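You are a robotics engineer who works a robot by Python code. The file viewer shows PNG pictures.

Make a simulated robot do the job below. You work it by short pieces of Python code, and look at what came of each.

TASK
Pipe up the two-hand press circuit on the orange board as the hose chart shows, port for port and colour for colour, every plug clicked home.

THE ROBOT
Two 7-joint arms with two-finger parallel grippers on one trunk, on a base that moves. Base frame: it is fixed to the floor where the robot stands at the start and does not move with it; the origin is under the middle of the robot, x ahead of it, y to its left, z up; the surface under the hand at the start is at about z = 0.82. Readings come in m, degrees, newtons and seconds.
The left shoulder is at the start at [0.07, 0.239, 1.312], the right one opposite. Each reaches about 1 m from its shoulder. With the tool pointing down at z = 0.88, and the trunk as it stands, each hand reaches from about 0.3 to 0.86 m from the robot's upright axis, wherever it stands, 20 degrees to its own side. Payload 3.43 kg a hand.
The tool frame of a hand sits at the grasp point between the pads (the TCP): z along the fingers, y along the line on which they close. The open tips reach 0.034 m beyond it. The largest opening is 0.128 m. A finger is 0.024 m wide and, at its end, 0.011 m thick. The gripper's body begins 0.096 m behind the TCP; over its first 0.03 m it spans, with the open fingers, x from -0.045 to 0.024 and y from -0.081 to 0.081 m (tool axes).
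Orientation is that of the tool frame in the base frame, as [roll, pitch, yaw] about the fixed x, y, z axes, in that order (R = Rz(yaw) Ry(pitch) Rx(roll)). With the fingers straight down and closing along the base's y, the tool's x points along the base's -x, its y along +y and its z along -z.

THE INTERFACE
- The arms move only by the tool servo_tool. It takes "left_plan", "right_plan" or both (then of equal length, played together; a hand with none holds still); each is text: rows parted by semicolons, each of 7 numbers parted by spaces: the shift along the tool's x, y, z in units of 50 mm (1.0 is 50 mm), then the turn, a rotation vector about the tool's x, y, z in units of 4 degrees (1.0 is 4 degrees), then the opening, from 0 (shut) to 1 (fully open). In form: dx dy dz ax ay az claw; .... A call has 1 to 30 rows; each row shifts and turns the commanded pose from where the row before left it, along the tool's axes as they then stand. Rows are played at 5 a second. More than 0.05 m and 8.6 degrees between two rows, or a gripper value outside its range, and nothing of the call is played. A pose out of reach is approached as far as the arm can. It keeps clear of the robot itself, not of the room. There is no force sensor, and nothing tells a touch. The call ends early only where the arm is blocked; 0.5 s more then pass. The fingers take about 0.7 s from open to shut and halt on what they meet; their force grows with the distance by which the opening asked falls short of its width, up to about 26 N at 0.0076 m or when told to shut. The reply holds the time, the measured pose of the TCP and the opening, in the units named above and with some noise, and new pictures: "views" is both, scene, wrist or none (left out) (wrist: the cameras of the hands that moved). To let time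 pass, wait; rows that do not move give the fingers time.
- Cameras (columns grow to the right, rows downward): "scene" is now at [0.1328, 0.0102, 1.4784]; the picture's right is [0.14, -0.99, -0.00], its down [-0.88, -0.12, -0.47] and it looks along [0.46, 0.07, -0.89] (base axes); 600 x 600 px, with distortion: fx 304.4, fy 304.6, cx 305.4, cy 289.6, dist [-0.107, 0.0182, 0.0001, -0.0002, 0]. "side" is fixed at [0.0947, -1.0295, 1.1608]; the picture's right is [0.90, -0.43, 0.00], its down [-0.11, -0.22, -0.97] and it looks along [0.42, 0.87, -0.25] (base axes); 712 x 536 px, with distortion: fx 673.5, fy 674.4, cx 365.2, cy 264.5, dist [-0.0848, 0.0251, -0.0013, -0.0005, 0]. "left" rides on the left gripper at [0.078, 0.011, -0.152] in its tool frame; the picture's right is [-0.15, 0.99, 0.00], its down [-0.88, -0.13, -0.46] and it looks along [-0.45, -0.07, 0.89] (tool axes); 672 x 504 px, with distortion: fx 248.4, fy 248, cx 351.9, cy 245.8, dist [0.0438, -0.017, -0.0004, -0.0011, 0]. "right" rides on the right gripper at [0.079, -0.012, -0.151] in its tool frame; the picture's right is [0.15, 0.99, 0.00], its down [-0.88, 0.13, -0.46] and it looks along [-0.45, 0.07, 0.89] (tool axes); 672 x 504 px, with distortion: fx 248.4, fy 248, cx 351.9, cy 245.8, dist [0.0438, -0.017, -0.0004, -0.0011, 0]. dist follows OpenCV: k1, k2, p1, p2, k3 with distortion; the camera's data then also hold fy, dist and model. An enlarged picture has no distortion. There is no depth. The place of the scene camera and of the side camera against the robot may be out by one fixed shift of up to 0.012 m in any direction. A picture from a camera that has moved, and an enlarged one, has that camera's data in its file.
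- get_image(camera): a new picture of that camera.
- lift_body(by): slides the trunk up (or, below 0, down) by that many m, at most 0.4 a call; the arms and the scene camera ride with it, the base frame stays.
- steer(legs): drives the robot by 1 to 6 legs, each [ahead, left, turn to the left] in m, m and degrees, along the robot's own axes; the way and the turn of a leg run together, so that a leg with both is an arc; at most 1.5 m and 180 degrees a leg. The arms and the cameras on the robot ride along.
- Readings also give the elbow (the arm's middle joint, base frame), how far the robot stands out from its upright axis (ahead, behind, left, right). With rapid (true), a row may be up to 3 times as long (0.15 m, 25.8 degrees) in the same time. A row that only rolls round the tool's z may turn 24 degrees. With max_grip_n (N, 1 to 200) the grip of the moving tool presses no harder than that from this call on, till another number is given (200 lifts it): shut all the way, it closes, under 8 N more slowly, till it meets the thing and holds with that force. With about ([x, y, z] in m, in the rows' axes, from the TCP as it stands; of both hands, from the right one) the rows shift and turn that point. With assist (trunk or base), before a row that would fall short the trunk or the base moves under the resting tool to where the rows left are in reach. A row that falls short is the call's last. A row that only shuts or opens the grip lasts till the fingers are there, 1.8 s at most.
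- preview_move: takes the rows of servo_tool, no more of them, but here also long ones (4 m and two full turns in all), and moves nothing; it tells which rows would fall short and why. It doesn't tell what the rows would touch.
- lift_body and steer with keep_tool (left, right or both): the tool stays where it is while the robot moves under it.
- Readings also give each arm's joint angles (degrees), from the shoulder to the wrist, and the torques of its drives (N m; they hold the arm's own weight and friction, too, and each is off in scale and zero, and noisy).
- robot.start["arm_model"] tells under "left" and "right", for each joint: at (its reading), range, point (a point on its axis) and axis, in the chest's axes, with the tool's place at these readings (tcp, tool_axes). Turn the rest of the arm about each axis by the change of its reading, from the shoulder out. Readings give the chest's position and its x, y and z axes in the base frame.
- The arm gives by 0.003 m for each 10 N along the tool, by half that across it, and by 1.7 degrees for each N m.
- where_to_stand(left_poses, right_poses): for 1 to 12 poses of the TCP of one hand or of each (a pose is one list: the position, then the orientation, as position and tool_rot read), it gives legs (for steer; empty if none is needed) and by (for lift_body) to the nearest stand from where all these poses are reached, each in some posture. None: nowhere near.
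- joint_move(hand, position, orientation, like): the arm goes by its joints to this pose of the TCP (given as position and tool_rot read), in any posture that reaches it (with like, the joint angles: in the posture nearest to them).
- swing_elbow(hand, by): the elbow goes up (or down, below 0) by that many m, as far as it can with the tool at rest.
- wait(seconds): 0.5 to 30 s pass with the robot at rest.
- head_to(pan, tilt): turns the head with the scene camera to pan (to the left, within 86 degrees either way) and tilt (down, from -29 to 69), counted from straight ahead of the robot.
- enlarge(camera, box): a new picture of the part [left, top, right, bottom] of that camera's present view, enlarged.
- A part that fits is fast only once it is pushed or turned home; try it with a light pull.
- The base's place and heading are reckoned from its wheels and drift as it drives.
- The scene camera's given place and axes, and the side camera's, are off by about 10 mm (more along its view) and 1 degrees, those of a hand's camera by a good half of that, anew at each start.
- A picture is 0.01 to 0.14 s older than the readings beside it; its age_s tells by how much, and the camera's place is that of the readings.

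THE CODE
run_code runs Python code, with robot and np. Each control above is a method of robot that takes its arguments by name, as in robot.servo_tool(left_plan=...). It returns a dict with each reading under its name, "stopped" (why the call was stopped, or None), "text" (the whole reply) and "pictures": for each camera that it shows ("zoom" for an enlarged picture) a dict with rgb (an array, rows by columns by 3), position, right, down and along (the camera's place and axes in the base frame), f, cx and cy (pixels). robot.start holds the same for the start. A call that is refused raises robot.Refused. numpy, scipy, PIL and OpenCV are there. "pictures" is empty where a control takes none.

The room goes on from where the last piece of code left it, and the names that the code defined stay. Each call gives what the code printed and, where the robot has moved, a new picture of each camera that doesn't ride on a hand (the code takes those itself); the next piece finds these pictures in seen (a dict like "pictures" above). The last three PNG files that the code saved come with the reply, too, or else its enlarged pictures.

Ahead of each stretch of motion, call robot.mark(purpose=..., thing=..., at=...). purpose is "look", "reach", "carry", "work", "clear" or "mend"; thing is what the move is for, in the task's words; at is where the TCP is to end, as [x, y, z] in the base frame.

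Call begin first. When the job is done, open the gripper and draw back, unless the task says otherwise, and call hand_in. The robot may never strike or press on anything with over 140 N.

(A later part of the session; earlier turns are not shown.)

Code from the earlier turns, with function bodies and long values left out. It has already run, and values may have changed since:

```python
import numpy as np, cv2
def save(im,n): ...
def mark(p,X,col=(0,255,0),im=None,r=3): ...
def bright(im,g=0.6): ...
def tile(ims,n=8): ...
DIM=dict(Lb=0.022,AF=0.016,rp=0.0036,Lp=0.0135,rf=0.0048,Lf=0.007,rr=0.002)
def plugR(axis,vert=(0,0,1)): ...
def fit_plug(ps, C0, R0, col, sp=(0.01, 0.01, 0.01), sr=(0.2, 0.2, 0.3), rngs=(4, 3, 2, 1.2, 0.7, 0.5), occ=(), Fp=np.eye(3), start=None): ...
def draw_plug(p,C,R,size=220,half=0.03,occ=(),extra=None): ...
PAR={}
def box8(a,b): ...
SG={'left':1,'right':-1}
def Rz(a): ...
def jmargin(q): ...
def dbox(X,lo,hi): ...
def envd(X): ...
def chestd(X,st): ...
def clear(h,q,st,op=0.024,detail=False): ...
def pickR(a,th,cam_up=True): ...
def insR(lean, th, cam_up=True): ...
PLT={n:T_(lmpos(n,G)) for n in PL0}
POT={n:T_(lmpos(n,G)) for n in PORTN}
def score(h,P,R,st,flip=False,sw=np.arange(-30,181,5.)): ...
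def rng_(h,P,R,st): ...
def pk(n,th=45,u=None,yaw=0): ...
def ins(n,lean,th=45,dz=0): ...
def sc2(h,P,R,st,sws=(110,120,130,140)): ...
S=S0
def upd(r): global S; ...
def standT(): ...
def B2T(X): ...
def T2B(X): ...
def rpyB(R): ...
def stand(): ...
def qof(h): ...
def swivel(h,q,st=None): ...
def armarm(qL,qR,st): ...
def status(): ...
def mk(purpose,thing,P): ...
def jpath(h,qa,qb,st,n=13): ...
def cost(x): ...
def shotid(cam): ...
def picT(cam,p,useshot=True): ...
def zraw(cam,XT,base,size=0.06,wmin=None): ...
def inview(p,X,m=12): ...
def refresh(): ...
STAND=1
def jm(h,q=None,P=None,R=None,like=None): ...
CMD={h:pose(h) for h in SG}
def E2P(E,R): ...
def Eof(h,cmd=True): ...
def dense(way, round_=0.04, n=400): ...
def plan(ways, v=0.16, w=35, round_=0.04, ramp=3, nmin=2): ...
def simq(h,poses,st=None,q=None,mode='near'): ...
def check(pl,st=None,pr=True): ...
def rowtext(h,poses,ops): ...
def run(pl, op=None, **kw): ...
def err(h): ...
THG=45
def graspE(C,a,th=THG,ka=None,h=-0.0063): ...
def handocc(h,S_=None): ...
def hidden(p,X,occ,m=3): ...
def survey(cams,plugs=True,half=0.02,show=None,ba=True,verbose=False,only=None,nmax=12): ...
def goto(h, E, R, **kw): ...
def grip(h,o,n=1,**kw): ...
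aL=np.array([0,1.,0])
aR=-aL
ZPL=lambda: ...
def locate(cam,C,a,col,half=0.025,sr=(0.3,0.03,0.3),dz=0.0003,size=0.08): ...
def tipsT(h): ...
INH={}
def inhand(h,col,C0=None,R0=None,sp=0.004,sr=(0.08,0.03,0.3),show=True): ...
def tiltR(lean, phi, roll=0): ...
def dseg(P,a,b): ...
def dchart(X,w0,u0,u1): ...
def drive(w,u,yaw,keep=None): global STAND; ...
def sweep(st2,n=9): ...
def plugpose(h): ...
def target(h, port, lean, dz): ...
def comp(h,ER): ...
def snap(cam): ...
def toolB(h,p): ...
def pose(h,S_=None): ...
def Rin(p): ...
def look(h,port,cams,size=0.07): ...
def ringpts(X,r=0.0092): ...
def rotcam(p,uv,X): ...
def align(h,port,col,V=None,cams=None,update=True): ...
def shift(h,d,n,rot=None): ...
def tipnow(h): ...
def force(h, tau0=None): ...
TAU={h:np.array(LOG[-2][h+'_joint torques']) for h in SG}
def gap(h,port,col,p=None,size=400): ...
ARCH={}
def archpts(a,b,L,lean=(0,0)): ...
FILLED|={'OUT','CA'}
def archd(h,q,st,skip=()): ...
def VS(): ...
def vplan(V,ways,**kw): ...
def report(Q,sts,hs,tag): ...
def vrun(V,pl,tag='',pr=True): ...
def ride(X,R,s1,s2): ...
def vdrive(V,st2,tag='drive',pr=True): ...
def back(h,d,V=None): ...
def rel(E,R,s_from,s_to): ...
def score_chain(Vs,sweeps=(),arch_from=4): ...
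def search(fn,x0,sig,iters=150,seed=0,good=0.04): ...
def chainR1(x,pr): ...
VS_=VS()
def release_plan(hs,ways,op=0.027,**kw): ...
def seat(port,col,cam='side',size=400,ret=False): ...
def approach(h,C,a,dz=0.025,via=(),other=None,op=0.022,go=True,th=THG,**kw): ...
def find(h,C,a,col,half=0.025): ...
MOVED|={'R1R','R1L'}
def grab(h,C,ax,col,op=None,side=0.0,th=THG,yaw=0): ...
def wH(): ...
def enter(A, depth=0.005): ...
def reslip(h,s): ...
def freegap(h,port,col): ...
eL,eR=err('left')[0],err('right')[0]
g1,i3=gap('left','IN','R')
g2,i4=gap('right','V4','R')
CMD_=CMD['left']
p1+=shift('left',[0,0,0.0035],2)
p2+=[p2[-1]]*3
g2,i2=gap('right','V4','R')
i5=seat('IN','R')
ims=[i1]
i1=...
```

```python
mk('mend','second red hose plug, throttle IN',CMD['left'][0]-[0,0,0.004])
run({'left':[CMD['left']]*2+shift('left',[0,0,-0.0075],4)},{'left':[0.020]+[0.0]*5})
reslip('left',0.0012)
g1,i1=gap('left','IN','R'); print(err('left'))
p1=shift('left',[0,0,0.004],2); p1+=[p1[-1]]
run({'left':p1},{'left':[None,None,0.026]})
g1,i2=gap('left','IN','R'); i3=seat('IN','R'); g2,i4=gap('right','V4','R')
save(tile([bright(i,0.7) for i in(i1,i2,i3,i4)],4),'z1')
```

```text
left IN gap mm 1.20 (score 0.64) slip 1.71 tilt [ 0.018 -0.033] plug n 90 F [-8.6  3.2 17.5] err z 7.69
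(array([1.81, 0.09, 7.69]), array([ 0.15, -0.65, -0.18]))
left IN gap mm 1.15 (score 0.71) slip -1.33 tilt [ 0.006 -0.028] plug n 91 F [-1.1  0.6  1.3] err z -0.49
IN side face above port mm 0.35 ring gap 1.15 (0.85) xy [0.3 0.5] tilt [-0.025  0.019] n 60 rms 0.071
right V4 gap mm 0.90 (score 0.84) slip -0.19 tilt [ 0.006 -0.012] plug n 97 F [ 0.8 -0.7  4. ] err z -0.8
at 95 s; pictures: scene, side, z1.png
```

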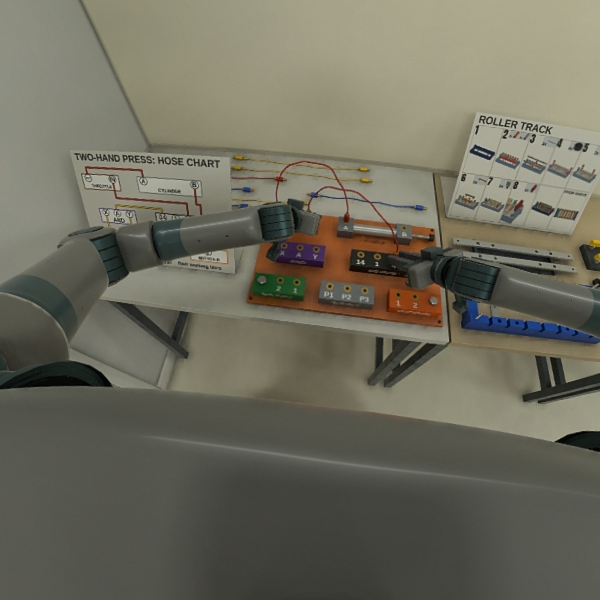

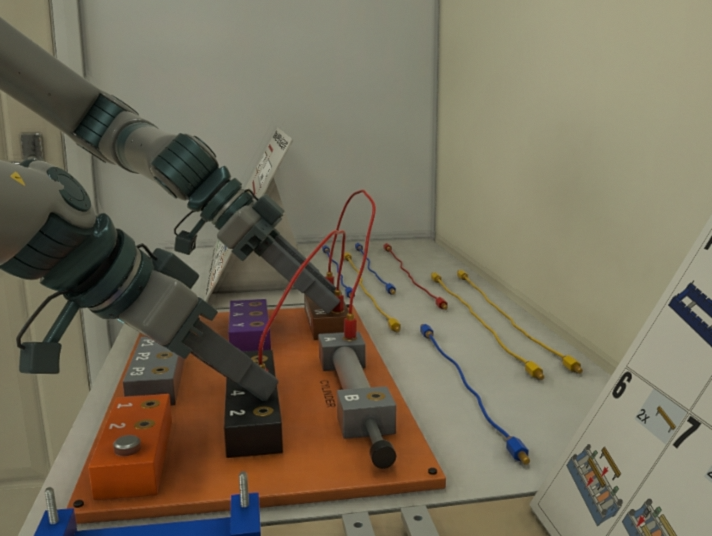

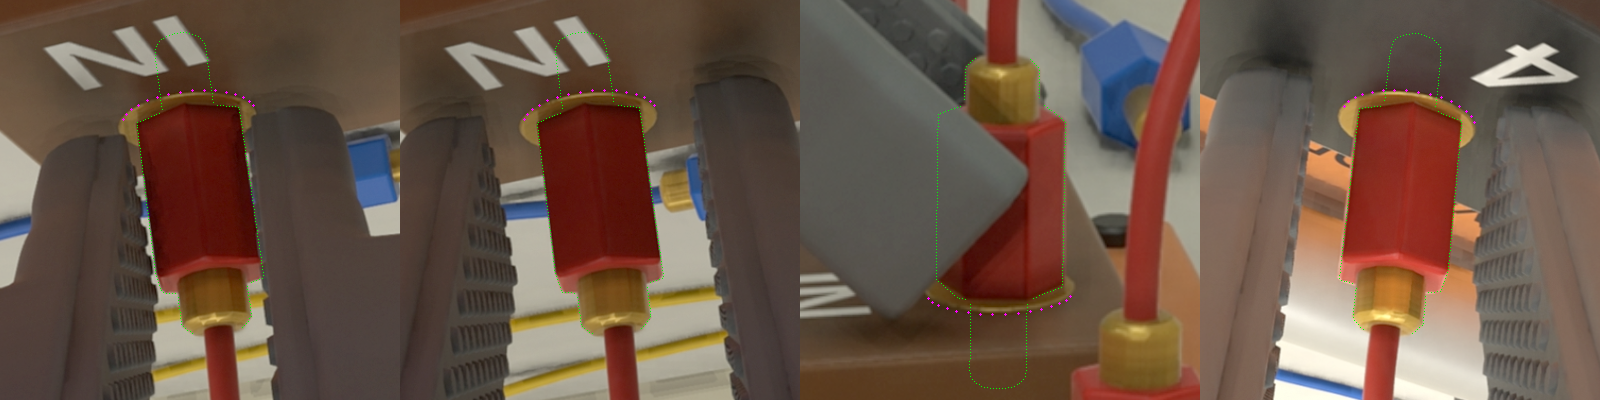

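```python
FILLED|={'IN','V4'}; ARCH['IN-V4']=archpts('IN','V4',0.385)
ims=[]
for cam in('scene','side'):
    p=picT(cam,zraw(cam,[[0.44,-0.17,0.95]],snap(cam),0.4)); ims.append(mark(p,np.vstack(list(ARCH.values())),r=1))
save(tile(ims,2),'z1')
C0=np.array([-0.0005,0,0.0365])
for h in SG: INH[h]=(C0.copy(),Rin(45))
gO=target('left','OUT',186,-DIM['Lp']+0.002); gC=target('right','CA',278,-DIM['Lp']+0.002)
def off(ER,d,up=0): return ER[0]-ER[1][:,2]*d+[0,0,up],ER[1]
wM={'left':[back('left',0.06),off(gO,0.06,0.0),off(gO,0.022,0)],'right':[back('right',0.06),(np.array([0.39,-0.39,0.95]),tiltR(245,45)),off(gC,0.10,0),off(gC,0.022,0)]}
pl=plan(wM,round_=0.03); V1=vrun(VS(),pl)
for h in SG: print(h,archd(h,V1['Q'][h],V1['st'])[0].round(3))
V2=vrun(V1,vplan(V1,{'left':[gO],'right':[gC]}))
for h,k in(('left','OUT-CA'),('right','OUT-CA')): print(archd(h,V2['Q'][h],V1['st'],skip=[k]))
```

```text
rows 17 arm-arm 0.180@16
    left clr 0.035@16 chart s22 arch 0.008@0 IN-V4 s0 jm 31 sw 79 q [48, 33, -77, 106, 10, -78, 80]
    right clr 0.056@3 model s37 arch 0.006@0 IN-V4 s0 jm 19 sw 89 q [67, 22, -89, 51, 126, -61, -88]
left [0.008 0.01  0.018 0.027 0.034 0.038 0.041 0.044 0.041 0.039 0.038 0.037 0.035 0.028 0.021 0.017 0.016]
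right [0.006 0.016 0.037 0.04  0.041 0.046 0.054 0.054 0.037 0.03  0.036 0.049 0.063 0.054 0.032 0.021 0.016]
 rows 3 arm-arm 0.163@2
    left clr 0.030@2 chart s22 arch 0.005@2 OUT-CA s0 jm 38 sw 79 q [48, 32, -77, 101, 10, -75, 80]
    right clr 0.068@2 board s37 arch 0.005@2 OUT-CA s7 jm 38 sw 89 q [66, 20, -89, 49, 126, -60, -89]
(array([0.0565, 0.0554, 0.0555]), ['IN-V4 s0', 'IN-V4 s0', 'IN-V4 s0'])
(array([0.0399, 0.0328, 0.0299]), ['IN-V4 s22', 'IN-V4 s22', 'IN-V4 s22'])
at 95 s; pictures: z1.png
```

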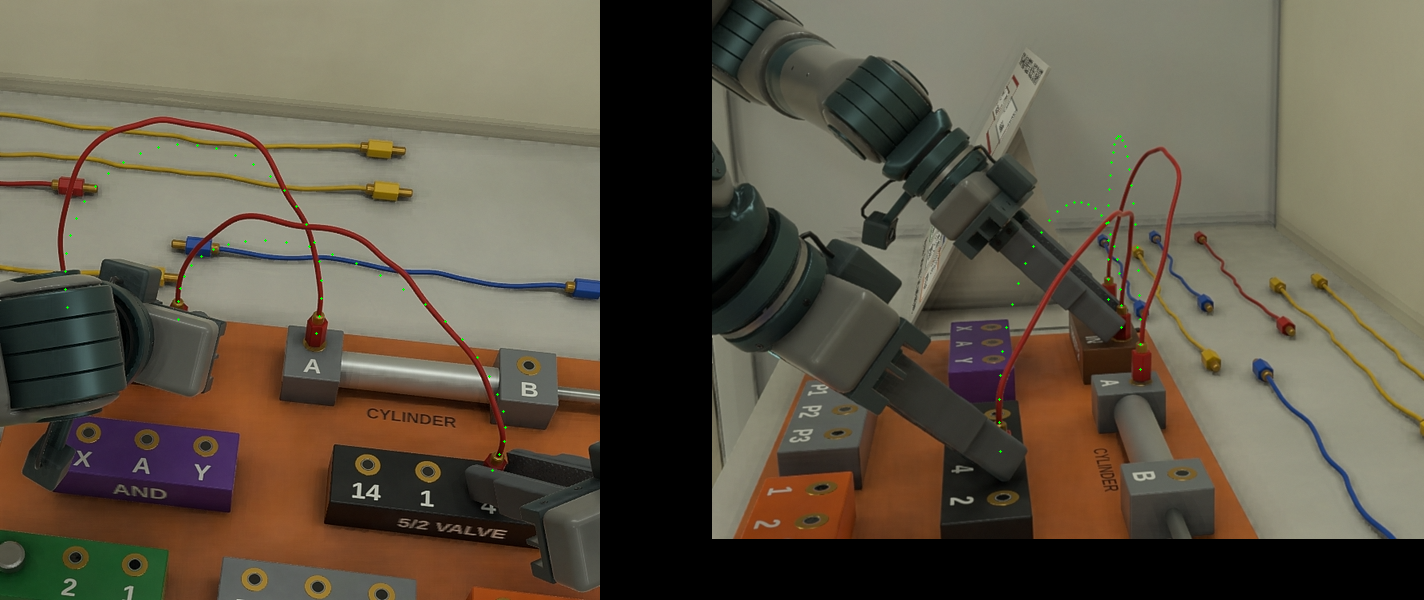

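```python
ARCH['IN-V4']=archpts('IN','V4',0.38,(0.3,-0.12)); ARCH['OUT-CA']=archpts('OUT','CA',0.38,(0.25,0))
gC=target('right','CA',288,-DIM['Lp']+0.002)
wM={'left':[back('left',0.06),off(gO,0.06,0.0),comp('left',off(gO,0.022,0))],'right':[back('right',0.06),(np.array([0.40,-0.39,0.95]),tiltR(250,45)),(np.array([0.50,-0.35,0.95]),tiltR(283,45)),off(gC,0.07,0),comp('right',off(gC,0.022,0))]}
pl=plan(wM,round_=0.03); V1=vrun(VS(),pl)
print(V1['Q']['right'].round(0)[::2]); print(archd('right',V1['Q']['right'],V1['st'])[0].round(3))
V2=vrun(V1,vplan(V1,{'left':[gO],'right':[gC]})); print(archd('right',V2['Q']['right'],V1['st'],skip=['OUT-CA']))
print(robot.preview_move(left_plan=rowtext('left',pl['left'],[0.2]*30),right_plan=rowtext('right',pl['right'],[0.2]*30))['text'])
```

```text
rows 20 arm-arm 0.171@19
    left clr 0.035@19 chart s22 arch 0.008@0 IN-V4 s0 jm 31 sw 79 q [48, 33, -77, 106, 10, -78, 80]
    right clr 0.054@4 model s37 arch 0.006@0 IN-V4 s0 jm 19 sw 86 q [68, 14, -86, 35, 125, -75, -100]
[[  49.   52.  -88.  118.   15.  -45.   58.]
 [  51.   57.  -88.  125.   17.  -46.   57.]
 [  64.   61.  -98.  118.   37.  -28.   35.]
 [  75.   61. -108.  108.   87.  -20.  -18.]
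 [  67.   58.  -91.   95.  115.  -37.  -57.]
 [  68.   48.  -87.   77.  124.  -54.  -77.]
 [  70.   35.  -85.   53.  128.  -73.  -94.]
 [  71.   25.  -85.   41.  127.  -78. -100.]
 [  70.   17.  -86.   35.  126.  -78. -101.]
 [  68.   15.  -86.   35.  125.  -75. -100.]]
[0.006 0.016 0.038 0.044 0.042 0.043 0.048 0.055 0.057 0.053 0.054 0.061 0.07  0.067 0.058 0.054 0.047 0.025 0.011 0.007]
 rows 3 arm-arm 0.160@2
    left clr 0.030@2 chart s22 arch 0.005@2 OUT-CA s7 jm 38 sw 79 q [48, 32, -77, 101, 10, -75, 80]
    right clr 0.079@2 board s37 arch 0.005@1 OUT-CA s0 jm 30 sw 86 q [66, 12, -86, 32, 125, -74, -102]
(array([0.0282, 0.0204, 0.0175]), ['IN-V4 s22', 'IN-V4 s22', 'IN-V4 s22'])
every row is in reach
at 95 s; pictures: scene, side
```

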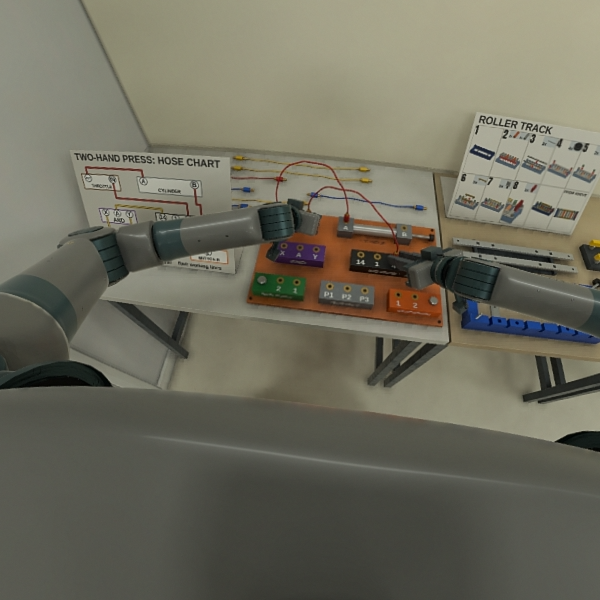

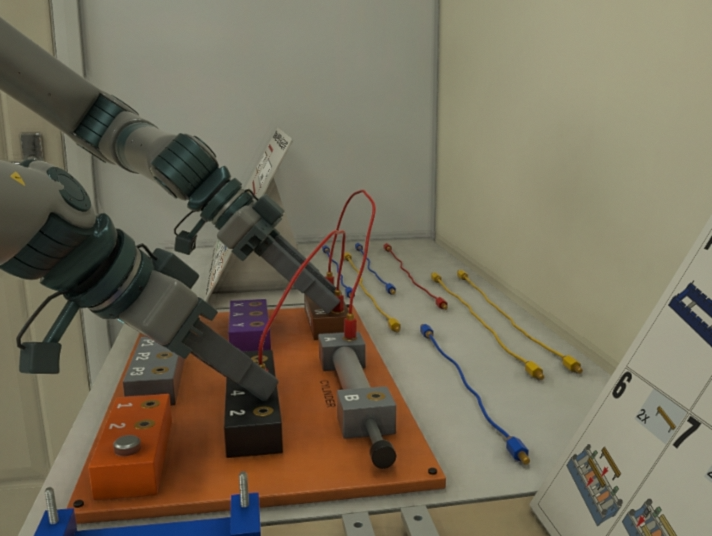

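```python
pl=plan(wM,round_=0.03,v=0.13,w=26)
mk('mend','first red hose plugs, throttle OUT and cylinder A',E2P(*gO))
run(pl); status()
def plug_in_port(h,port,col,g=0.002):
    X=POT[port]+[0,0,DIM['Lb']/2+g]; p=picT(h,zraw(h,[X],snap(h),0.06),False); best=None
    for roll in(0,20,40):
        f=fit_plug([p],X,plugR((0,0,-1),Rz(roll)@[1,0,0]),col,sp=(0.0015,0.0015,0.0015),sr=(0.02,0.02,0.3),rngs=(4,2.5,1.5,0.8,0.5),occ=[POT[port]+box8((-0.0045,-0.0045,-0.02),(0.0045,0.0045,-0.002))])
        if best is None or f['n']*(0.3-f['rms'])>best['n']*(0.3-best['rms']): best=f
    f=best; print(h,port,'offset mm',((f['C']-X)*1000).round(1),'vertex dir',np.degrees(np.arctan2(f['R'][1,0],f['R'][0,0])).round()%60,'n',f['n'],round(f['rms'],3))
    return f['C']-X,draw_plug(p,f['C'],f['R'],450,0.04)
dO,i1=plug_in_port('left','OUT','R'); dC,i2=plug_in_port('right','CA','R'); save(tile([bright(i1,0.7),bright(i2,0.7)],2),'z1')
```

```text
t 101.2 stand [-0.218 -0.163  0.269  1.358]
left E [0.4715 0.0041 0.8942] z [ 0.702  0.075 -0.708] x [-0.705 -0.069 -0.706] op 0.0259 q [ 45.  33. -73. 107.   8. -79.  77.] sw 75 clr 0.037 chart 0.29
right E [ 0.4941 -0.2077  0.8948] z [-0.224  0.67  -0.708] x [ 0.217 -0.674 -0.707] op 0.0236 q [  70.   15.  -94.   36.  133.  -72. -102.] sw 94 clr 0.096 board 0.293
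left OUT offset mm [ 1.2  0.5 -0.7] vertex dir 7.0 n 91 0.08
right CA offset mm [ 0.1  1.8 -0.1] vertex dir 28.0 n 93 0.061
at 101 s; pictures: scene, side, z1.png
```

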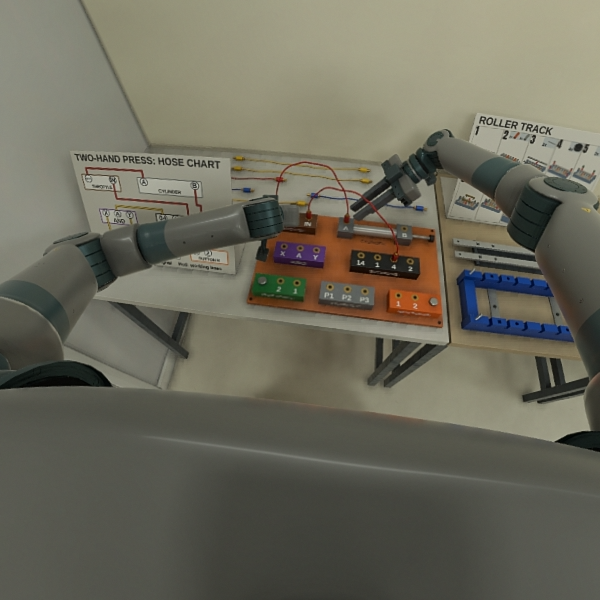

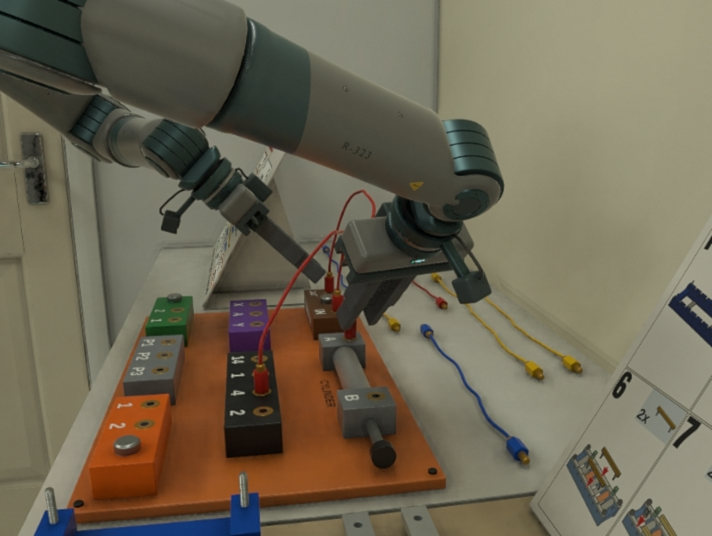

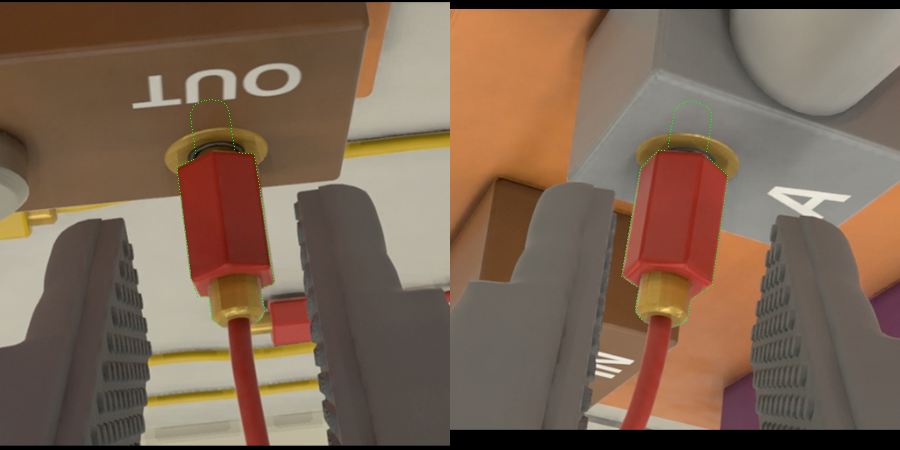

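```python
pl=plan({'left':[comp('left',(gO[0]+dO,gO[1]))],'right':[comp('right',(gC[0]+dC,gC[1]))]},v=0.06,ramp=2); N=len(pl['left'])
for h in SG:
    P,R=pl[h][-1]; pl[h]+=[(P,R)]*2+[(P-[0,0,0.0075*s],R) for s in(0.3,0.7,1.0)]; TAU[h]=np.array(S[h+'_joint torques'])
run(pl,{h:[None]*(N+1)+[0.0]*4 for h in SG}); print(S['left_opening'],S['right_opening'])
g1,i1=gap('left','OUT','R'); g2,i2=gap('right','CA','R')
save(tile([bright(i,0.7) for i in(i1,i2)],4),'z1')
```

```text
0.0146 0.0131
left OUT gap mm 2.00 (score 0.76) slip 0.17 tilt [0.01  0.009] plug n 83 F [-0.8  1.2  8.2] err z 5.47
right CA gap mm 1.40 (score 0.88) slip 0.56 tilt [-0.046 -0.006] plug n 74 F [-1.6 -0.7 11.5] err z 8.28
at 104 s; pictures: scene, side, z1.png
```

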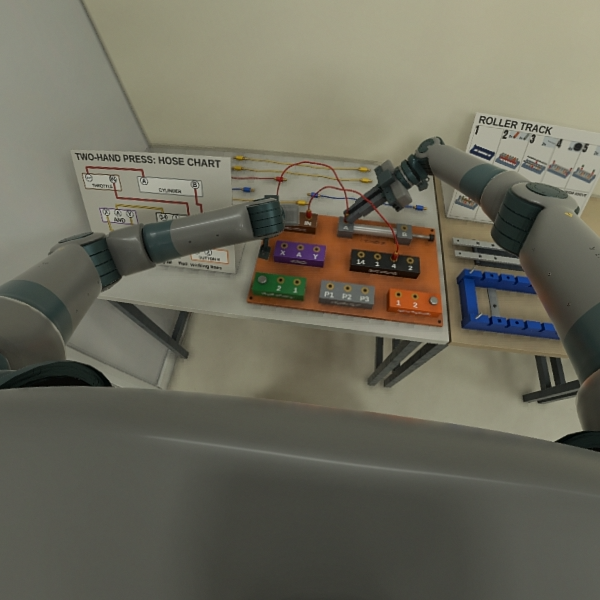

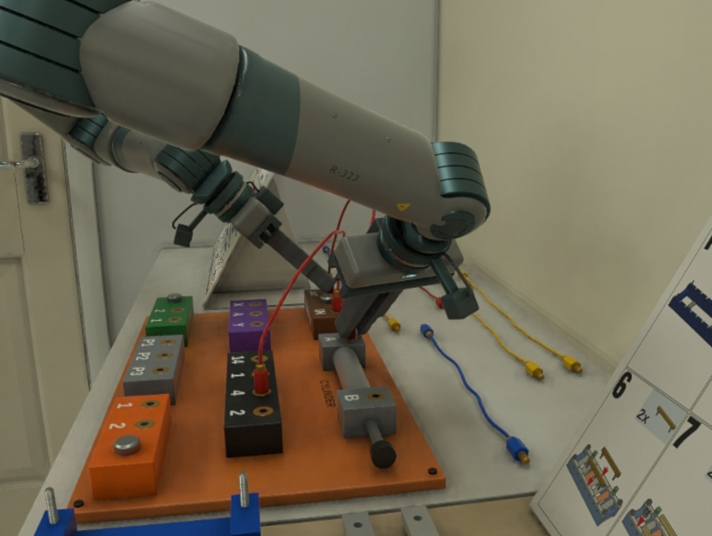

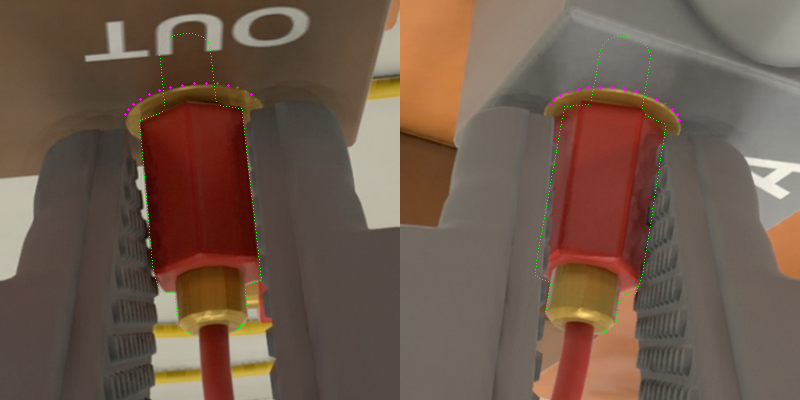

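```python
run({'left':shift('left',[0,0,-0.0045],2),'right':shift('right',[0,0,-0.0025],2)})
g1,i1=gap('left','OUT','R'); g2,i2=gap('right','CA','R')
save(tile([bright(i,0.7) for i in(i1,i2)],4),'z1')
```

```text
left OUT gap mm 0.95 (score 0.74) slip 0.1 tilt [0.014 0.003] plug n 86 F [-6.2  1.5 16.6] err z 9.13
right CA gap mm 1.30 (score 0.82) slip 0.54 tilt [-0.041 -0.004] plug n 72 F [-0.1 -1.8 14.5] err z 10.67
at 105 s; pictures: scene, side, z1.png
```

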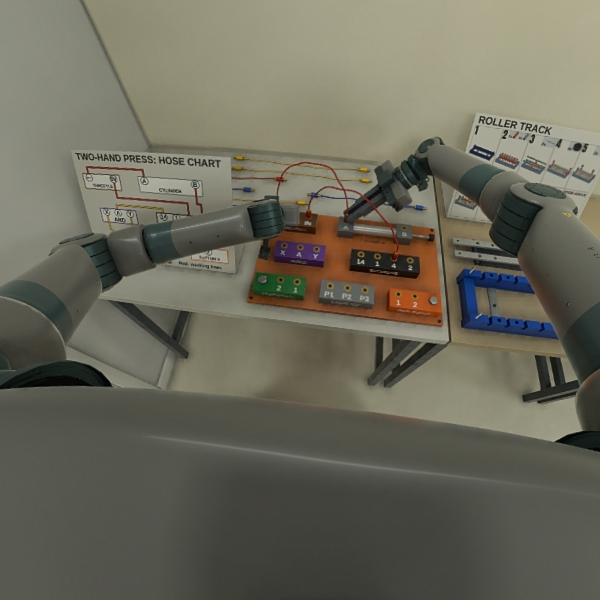

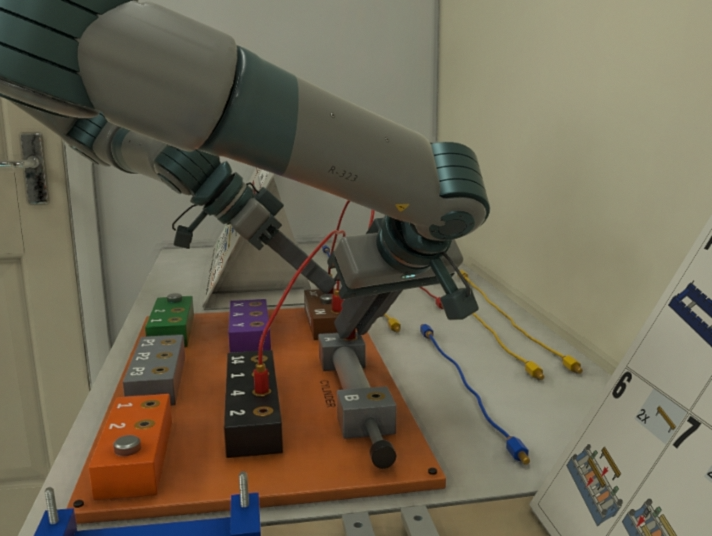

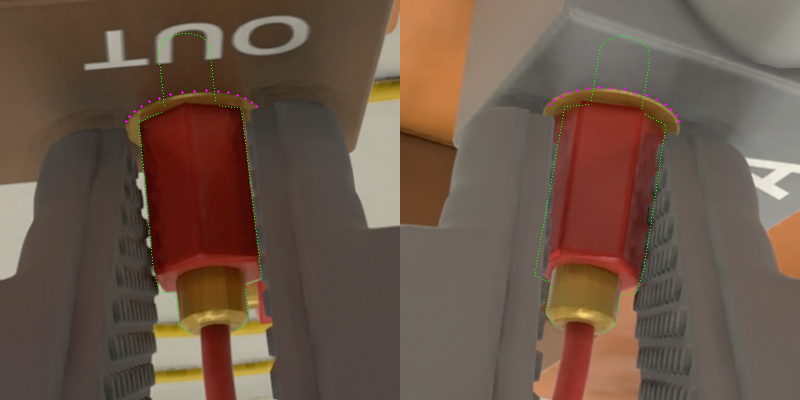

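```python
def neutral(h,keep=0.0015):
    P,R=CMD[h]; return P+[0,0,max(0,err(h)[0][2]/1000-keep)],R
def make_fetch(hose,wclear,stB_,yawR=0,thR=45):
    CR=PLT[hose+'R']; aY=Rz(yawR)@aR; EgR=graspE(CR,aY,thR); Lh=PLT[hose+'L'][1]-CR[1]; lane=CR[0]
    def chain(x,pr):
        stA=(x[0],x[1],x[2],VS_['st'][3]); V=VS_; st=V['st']; stB=(*stB_,st[3])
        preR=(np.array([EgR[0]-0.04,EgR[1]+x[8],1.11]),tiltR(270,x[9])); preL=(np.array(x[3:6]),tiltR(x[6],x[7]))
        w1={'left':wclear['left']+[rel(*preL,stA,st)],'right':wclear['right']+[rel(*preR,stA,st)]}
        pl1=vplan(V,w1,v=0.2,w=40); V1=vrun(V,pl1,'clear',pr); V2=vdrive(V1,stA,pr=pr)
        viaR=[(EgR+[-0.005,x[8]*0.5,0.14],tiltR(270+yawR,-thR+10))]
        V3=vrun(V2,vplan(V2,{'right':viaR+[(EgR+[0,0,0.03],pickR(aY,thR)),(EgR,pickR(aY,thR))]}),'pickR',pr)
        uL=x[10]; holdR=(np.array([min(lane,0.70),uL-Lh+0.06,0.935]),tiltR(270,20))
        w4={'right':[(EgR+[0,0,0.035],tiltR(270+yawR,-thR+5)),(np.array([min(lane,0.70),EgR[1]-0.06,0.92]),tiltR(270,-8)),rel(*holdR,stB,stA)]}
        V4=vrun(V3,vplan(V3,w4),'lift R',pr); V5=vdrive(V4,stB,pr=pr); EL=graspE(np.array([min(lane,0.72),uL,CR[2]]),aL)
        viaL=[(EL+[-0.005,0.02,0.17],tiltR(90,-25))]
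        V6=vrun(V5,vplan(V5,{'left':viaL+[(EL+[0,0,0.04],pickR(aL,45)),(EL,pickR(aL,45))]}),'pickL',pr)
        if pr: return dict(w1=w1,stA=stA,stB=stB,viaR=viaR,w4=w4,viaL=viaL,uL=uL,V6=V6,EgR=EgR)
        return score_chain([V1,V3,V4,V6],[(V1,stA),(V4,stB)])
    return chain
VS_=VS(); VS_['cmd']={h:neutral(h) for h in SG}
wclear={'left':[back('left',0.07,VS_),(back('left',0.10,VS_)[0]+[0,-0.01,0.08],tiltR(170,35))],'right':[back('right',0.08,VS_),(back('right',0.12,VS_)[0]+[-0.02,-0.02,0.12],tiltR(278,25))]}
chain=make_fetch('R3',wclear,(0.0,-0.08,0))
x0=[0.0,0.0,15,0.62,0.42,1.17,92,-20,-0.02,-15,0.2]; sig=[0.015,0.04,6,0.06,0.05,0.05,15,15,0.04,10,0.04]
xb=search(lambda x,pr:chain(x,pr)-max(0,x[0]-0.025),x0,sig,iters=300,good=0.035); FC=chain(xb,True)
```

```text
best 0.036 [-0.013, -0.001, 23.12, 0.619, 0.423, 1.145, 69.907, -47.973, -0.055, -19.774, 0.215]
clear rows 24 arm-arm 0.071@23
    left clr 0.030@0 chart s22 arch 0.008@0 OUT-CA s0 jm 10 sw 106 q [97, 13, -105, 89, 56, -103, -58]
    right clr 0.082@0 board s37 arch 0.000@0 OUT-CA s0 jm 18 sw 124 q [116, 28, -129, 98, 108, -82, -10]
drive rows 11 arm-arm 0.071@0
    left clr 0.036@10 lwall s48 arch 0.115@0 OUT-CA s7 jm 12 sw 106 q [97, 13, -105, 89, 56, -103, -58]
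    right clr 0.116@10 wall s39 arch 0.083@7 OUT-CA s7 jm 18 sw 124 q [116, 28, -129, 98, 108, -82, -10]
pickR rows 12 arm-arm 0.044@3
    right clr 0.073@11 table s18 arch 0.114@3 OUT-CA s7 jm 8 sw 141 q [73, -5, -139, 30, 101, -91, -28]
lift R rows 15 arm-arm 0.087@14
    right clr 0.076@4 wall s39 arch 0.104@6 OUT-CA s32 jm 8 sw 111 q [87, 24, -113, 79, 107, -50, -42]
drive rows 11 arm-arm 0.087@0
    left clr 0.036@0 lwall s48 arch 0.209@10 OUT-CA s14 jm 12 sw 106 q [97, 13, -105, 89, 56, -103, -58]
    right clr 0.068@5 wall s39 arch 0.093@7 OUT-CA s32 jm 34 sw 111 q [87, 24, -113, 79, 107, -50, -42]
pickL rows 16 arm-arm 0.092@0
    left clr 0.035@15 chart s48 arch 0.098@15 OUT-CA s39 jm 11 sw 113 q [70, 12, -113, 57, 60, -94, -33]
at 105 s; pictures: none, as the robot has not moved
```

```python
def release(ways,hs=('left','right'),op=0.026,keep=0.0015,**kw):
    V=VS(); pre={}
    for h in ways:
        if h in hs:
            P0_=CMD[h][0]; V['cmd'][h]=neutral(h,keep); P,R=V['cmd'][h]; pre[h]=[((P+P0_)/2,R),(P,R),(P,R)]
        else: pre[h]=[CMD[h]]*3
    pl=vplan(V,ways,**kw); pl={h:pre[h]+pl[h] for h in ways}; N=len(pl[next(iter(ways))])
    return run(pl,{h:[None,None]+[op]*(N-2) for h in hs})
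mk('clear','first red hose',E2P(*FC['w1']['right'][-1]))
release(FC['w1'],v=0.2,w=40); status(); vdrive(VS(),FC['stA'])
save(tile([bright(seat(n,'R',size=350),0.8) for n in('OUT','IN','CA','V4')],4),'z1')
```

```text
t 111.4 stand [-0.218 -0.163  0.269  1.358]
left E [ 0.5312 -0.0207  1.1448] z [ 0.502  0.546 -0.67 ] x [0.458 0.49  0.742] op 0.0256 q [  98.   12. -107.   90.   58. -102.  -57.] sw 108 clr 0.124 chart 0.313
right E [ 0.3729 -0.4355  1.109 ] z [-0.132 -0.302 -0.944] x [-0.368 -0.869  0.33 ] op 0.026 q [ 112.   32. -123.   98.  104.  -86.   -8.] sw 118 clr 0.201 model 0.337
drive rows 11 arm-arm 0.077@0
    left clr 0.037@10 lwall s48 arch 0.118@0 OUT-CA s7 jm 13 sw 108 q [98, 12, -107, 90, 58, -102, -57]
    right clr 0.116@10 wall s39 arch 0.084@7 OUT-CA s7 jm 24 sw 118 q [112, 32, -123, 98, 104, -86, -8]
OUT side face above port mm -0.25 ring gap 0.40 (0.39) xy [0.2 0.7] tilt [-0.013  0.017] n 93 rms 0.092
IN side face above port mm 0.09 ring gap 1.00 (0.85) xy [0.5 0.9] tilt [-0.017  0.004] n 93 rms 0.070
CA side face above port mm 0.17 ring gap 0.75 (0.97) xy [0.2 1. ] tilt [-0.004 -0.003] n 91 rms 0.070
V4 side face above port mm 0.09 ring gap 1.05 (0.91) xy [-0.   0.8] tilt [0.001 0.007] n 94 rms 0.053
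at 111 s; pictures: scene, side, z1.png
```

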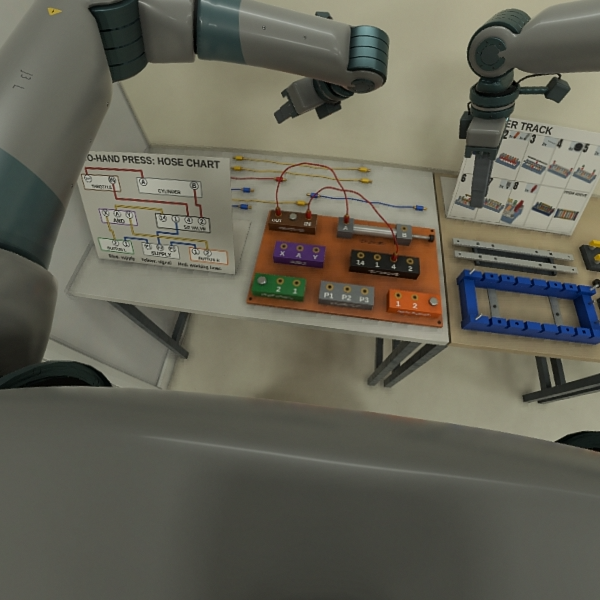

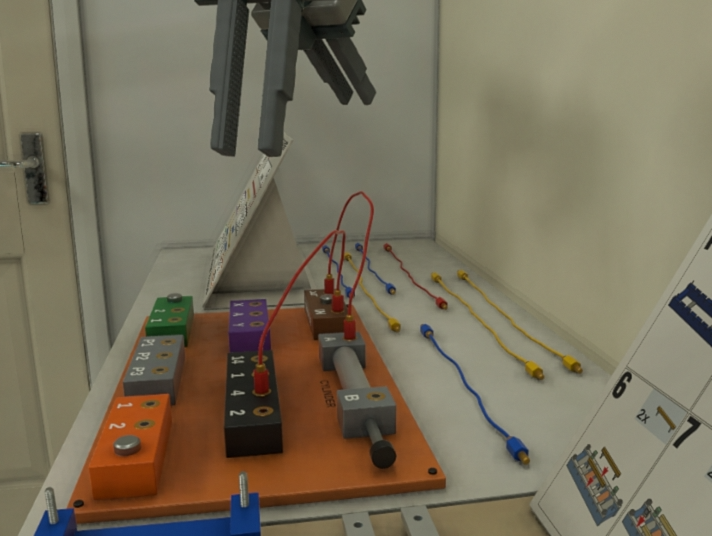

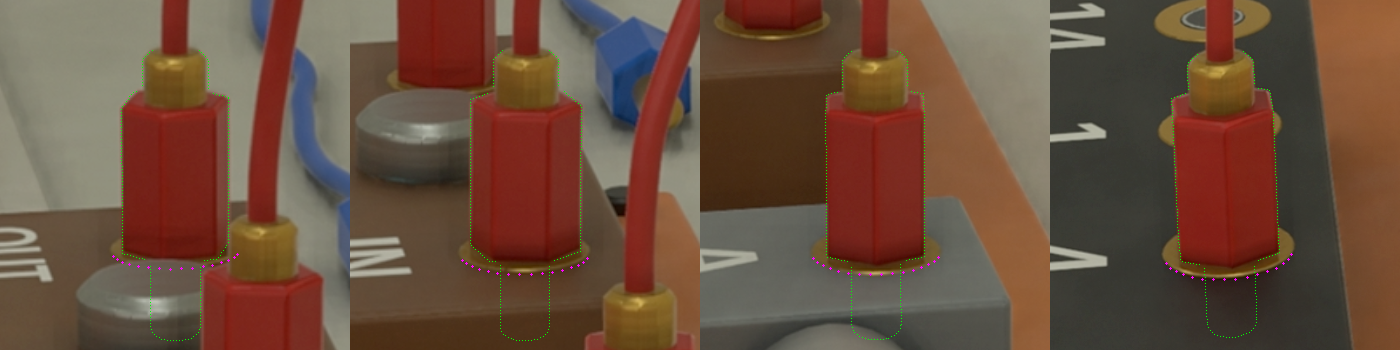

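```python
blank=lambda:save(np.zeros((8,8,3),np.uint8),'blank')
mk('reach','third red hose, right plug',E2P(FC['EgR'],pickR(aR,45)))
drive(*FC['stA'][:3]); survey(['scene','right'],nmax=6); status(); blank()
V=approach('right',PLT['R3R'],aR,via=FC['viaR'],go=False)
```

```text
scene 4 of 6 L2 R3L Y3R CB | mean offset mm [-0.3 -2.5 -0. ] sd [1.4 0.9 0. ]
right 6 of 6 B3L R2 L2 B2R Y3R CB | mean offset mm [ 1.2 -2.2 -0. ] sd [0.7 0.7 0. ]
t 114.4 stand [-0.017  0.001 23.206  1.358]
left E [0.6162 0.4263 1.1455] z [ 0.246  0.7   -0.67 ] x [0.228 0.63  0.742] op 0.0256 q [  98.   13. -107.   90.   58. -102.  -57.] sw 108 clr 0.035 lwall 0.313
right E [ 0.6366 -0.0173  1.109 ] z [-0.001 -0.328 -0.945] x [ 0.003 -0.945  0.328] op 0.026 q [ 112.   32. -123.   99.  104.  -86.   -8.] sw 118 clr 0.121 wall 0.337
 rows 11 arm-arm 0.049@2
    right clr 0.077@10 wall s39 arch 0.114@3 OUT-CA s7 jm 13 sw 135 q [76, -2, -134, 36, 96, -94, -25]
at 114 s; pictures: scene, side, blank.png
```

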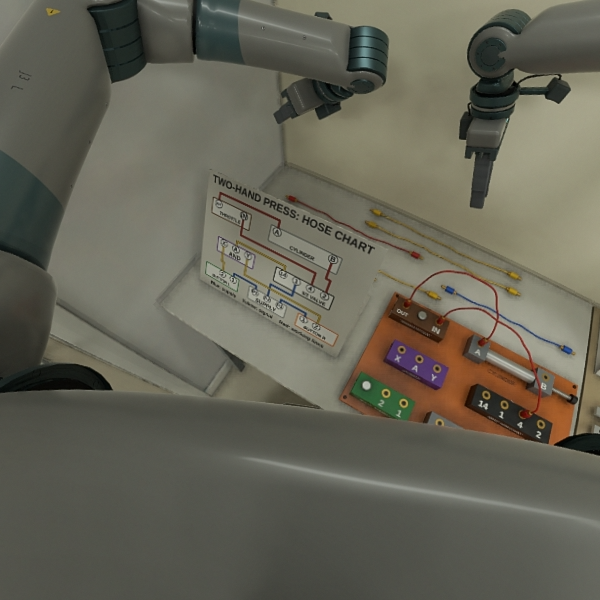

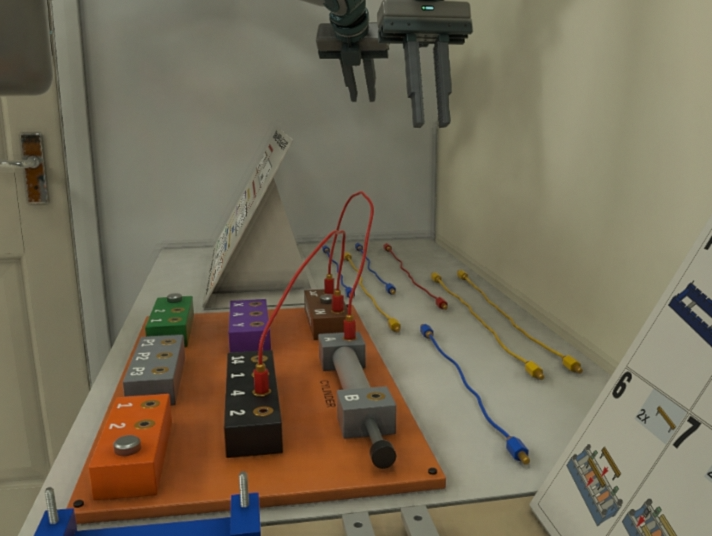

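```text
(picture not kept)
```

```python
def grab(h,C,ax,col,op=None,side=0.0,th=THG,yaw=0,k2=0.0073,hh=-0.0068):
    a2=Rz(yaw)@ax; Rg=pickR(a2,th); Eg=graspE(C,a2,th,ka=k2-0.024*np.cos(np.radians(th)),h=hh)+np.array([side,0,0]); Ec,Rc=comp(h,(Eg,Rg))
    E0,_=Eof(h); far=np.linalg.norm((E0-Ec)[:2])>0.005
    pl=plan({h:([(Ec+[0,0,0.018],Rc)] if far else [])+[(Ec,Rc)]},v=0.07,round_=0.012,ramp=2.5); vrun(VS(),pl)
    N=len(pl[h]); pl[h]+=[pl[h][-1]]*2
    run(pl,{h:[op]*(N+1)+[0.0]})
    print('opening',S[h+'_opening'],'E-target',((Eof(h,False)[0]-Eg)*1000).round(1))
    c0=Rg.T@(C-E2P(Eg,Rg)); c0[1]=0
    INH[h],im=inhand(h,col,c0,Rin(90-th),sp=0.001,sr=(0.03,0.01,0.3)); c,r=INH[h]; K2=np.array([0.012,0,0.034])-c; K=np.array([-0.012,0,0.034])-c
    print('expected',(c0*1000).round(2),'K2 along %.1f'%(K2@r[:,2]*1000),'K depth %.1f'%(-K@r[:,0]*1000)); save(im,'z1')
approach('right',PLT['R3R'],aR,via=FC['viaR']); status(); MOVED|={'R3R','R3L'}
C,ax=find('right',PLT['R3R'],aR,'R'); print(PLT['R3R'],err('right'))
```

```text
rows 11 arm-arm 0.049@2
    right clr 0.077@10 wall s39 arch 0.114@3 OUT-CA s7 jm 13 sw 135 q [76, -2, -134, 36, 96, -94, -25]
t 117.7 stand [-0.017  0.001 23.206  1.358]
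left E [0.6174 0.4275 1.1442] z [ 0.249  0.699 -0.67 ] x [0.228 0.63  0.742] op 0.0256 q [  98.   13. -107.   90.   58. -102.  -57.] sw 108 clr 0.035 lwall 0.313
right E [0.6798 0.0374 0.8534] z [-0.005 -0.702 -0.712] x [ 0.002 -0.712  0.702] op 0.0218 q [  75.    0. -127.   39.   90.  -96.  -24.] sw 128 clr 0.077 wall 0.279
plug [0.674  0.0402 0.8269] axis [-0.002  -0.9999 -0.0144] roll -0.0 n 133 rms 0.06
[0.6734 0.0394 0.8269] (array([ 6.37, -1.67, -0.7 ]), array([ 0.42,  0.29, -0.12]))
at 118 s; pictures: scene, side, z1.png
```

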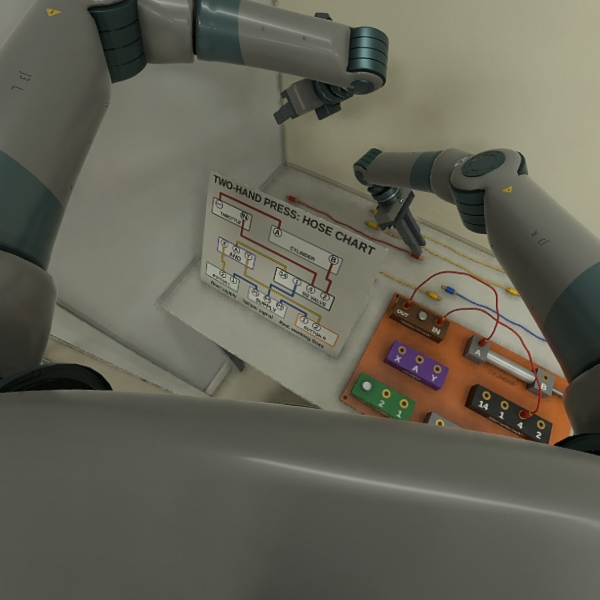

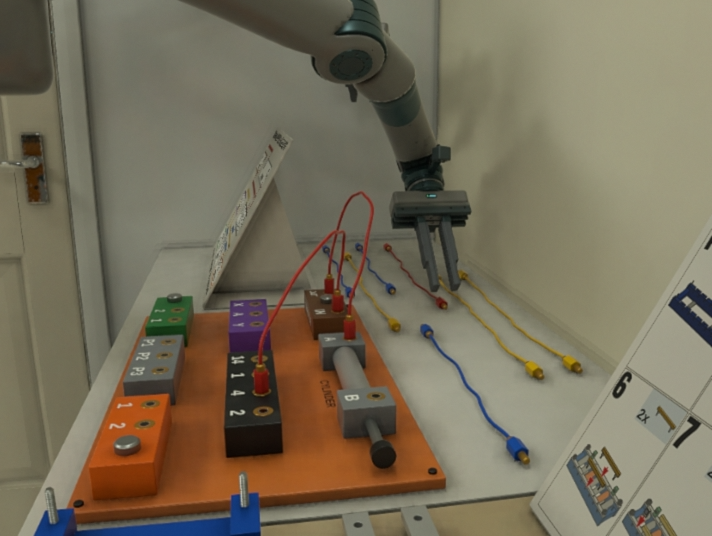

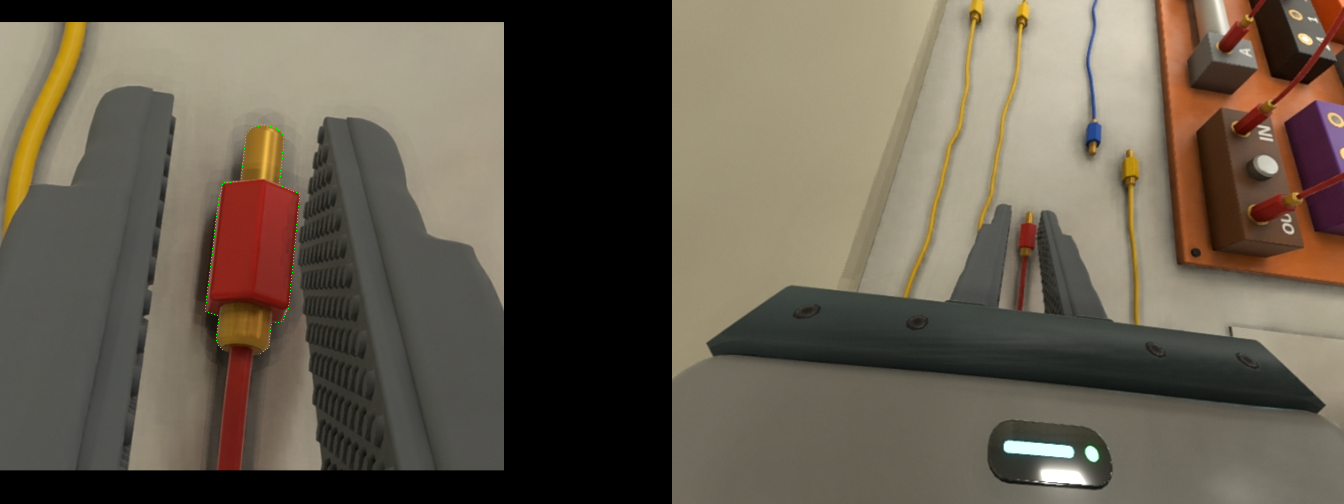

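```python
def drive(w,u,yaw,keep=None):
    global STAND
    st=stand(); dy=yaw-st[2]; d=Rz(st[2]+dy/2).T@np.array([w-st[0],u-st[1],0])
    r=upd(robot.steer(legs=[[float(d[0]),float(d[1]),float(dy)]],**({'keep_tool':keep} if keep else {})))
    PAR[('stand',STAND+1)]=PAR[('stand',STAND)].copy(); STAND+=1
    for h in SG:
        P,R=pose(h); CMD[h]=((P+B2T(S[h+'_position']))/2,R)
    return r
grab('right',C,ax,'R')
w4=dict(FC['w4']); w4['right']=[(Eof('right')[0]+[0,0,0.035],tiltR(270,-40))]+w4['right'][1:]
pl=plan(w4,v=0.18,w=38); V1=vrun(VS(),pl); V2=vdrive(V1,FC['stB']); print(w4['right'][-1][0],V2['cmd']['right'][0])
```

```text
rows 5 arm-arm 0.112@0
    right clr 0.071@4 chart s46 arch 0.104@4 OUT-CA s49 jm 19 sw 128 q [70, -4, -127, 29, 88, -95, -28]
opening 0.0148 E-target [-1.3 -1.1  0.9]
right in hand [-1.07 -0.   37.44] axis [ 0.7045 -0.0061  0.7097] pitch 44.8 tip [15.89 -0.15 54.52] n 127 rms 0.082
expected [-0.35  0.   36.03] K2 along 6.8 K depth 5.3
 rows 14 arm-arm 0.092@13
    right clr 0.077@5 wall s39 arch 0.105@6 OUT-CA s32 jm 20 sw 101 q [81, 26, -102, 79, 99, -57, -41]
drive rows 11 arm-arm 0.092@0
    left clr 0.035@0 lwall s48 arch 0.209@10 OUT-CA s14 jm 13 sw 108 q [98, 13, -107, 90, 58, -102, -57]
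    right clr 0.065@6 wall s39 arch 0.095@7 OUT-CA s32 jm 45 sw 101 q [81, 26, -102, 79, 99, -57, -41]
[0.6298 0.2086 0.935 ] [ 0.6766 -0.1556  0.9648]
at 120 s; pictures: scene, side, z1.png
```

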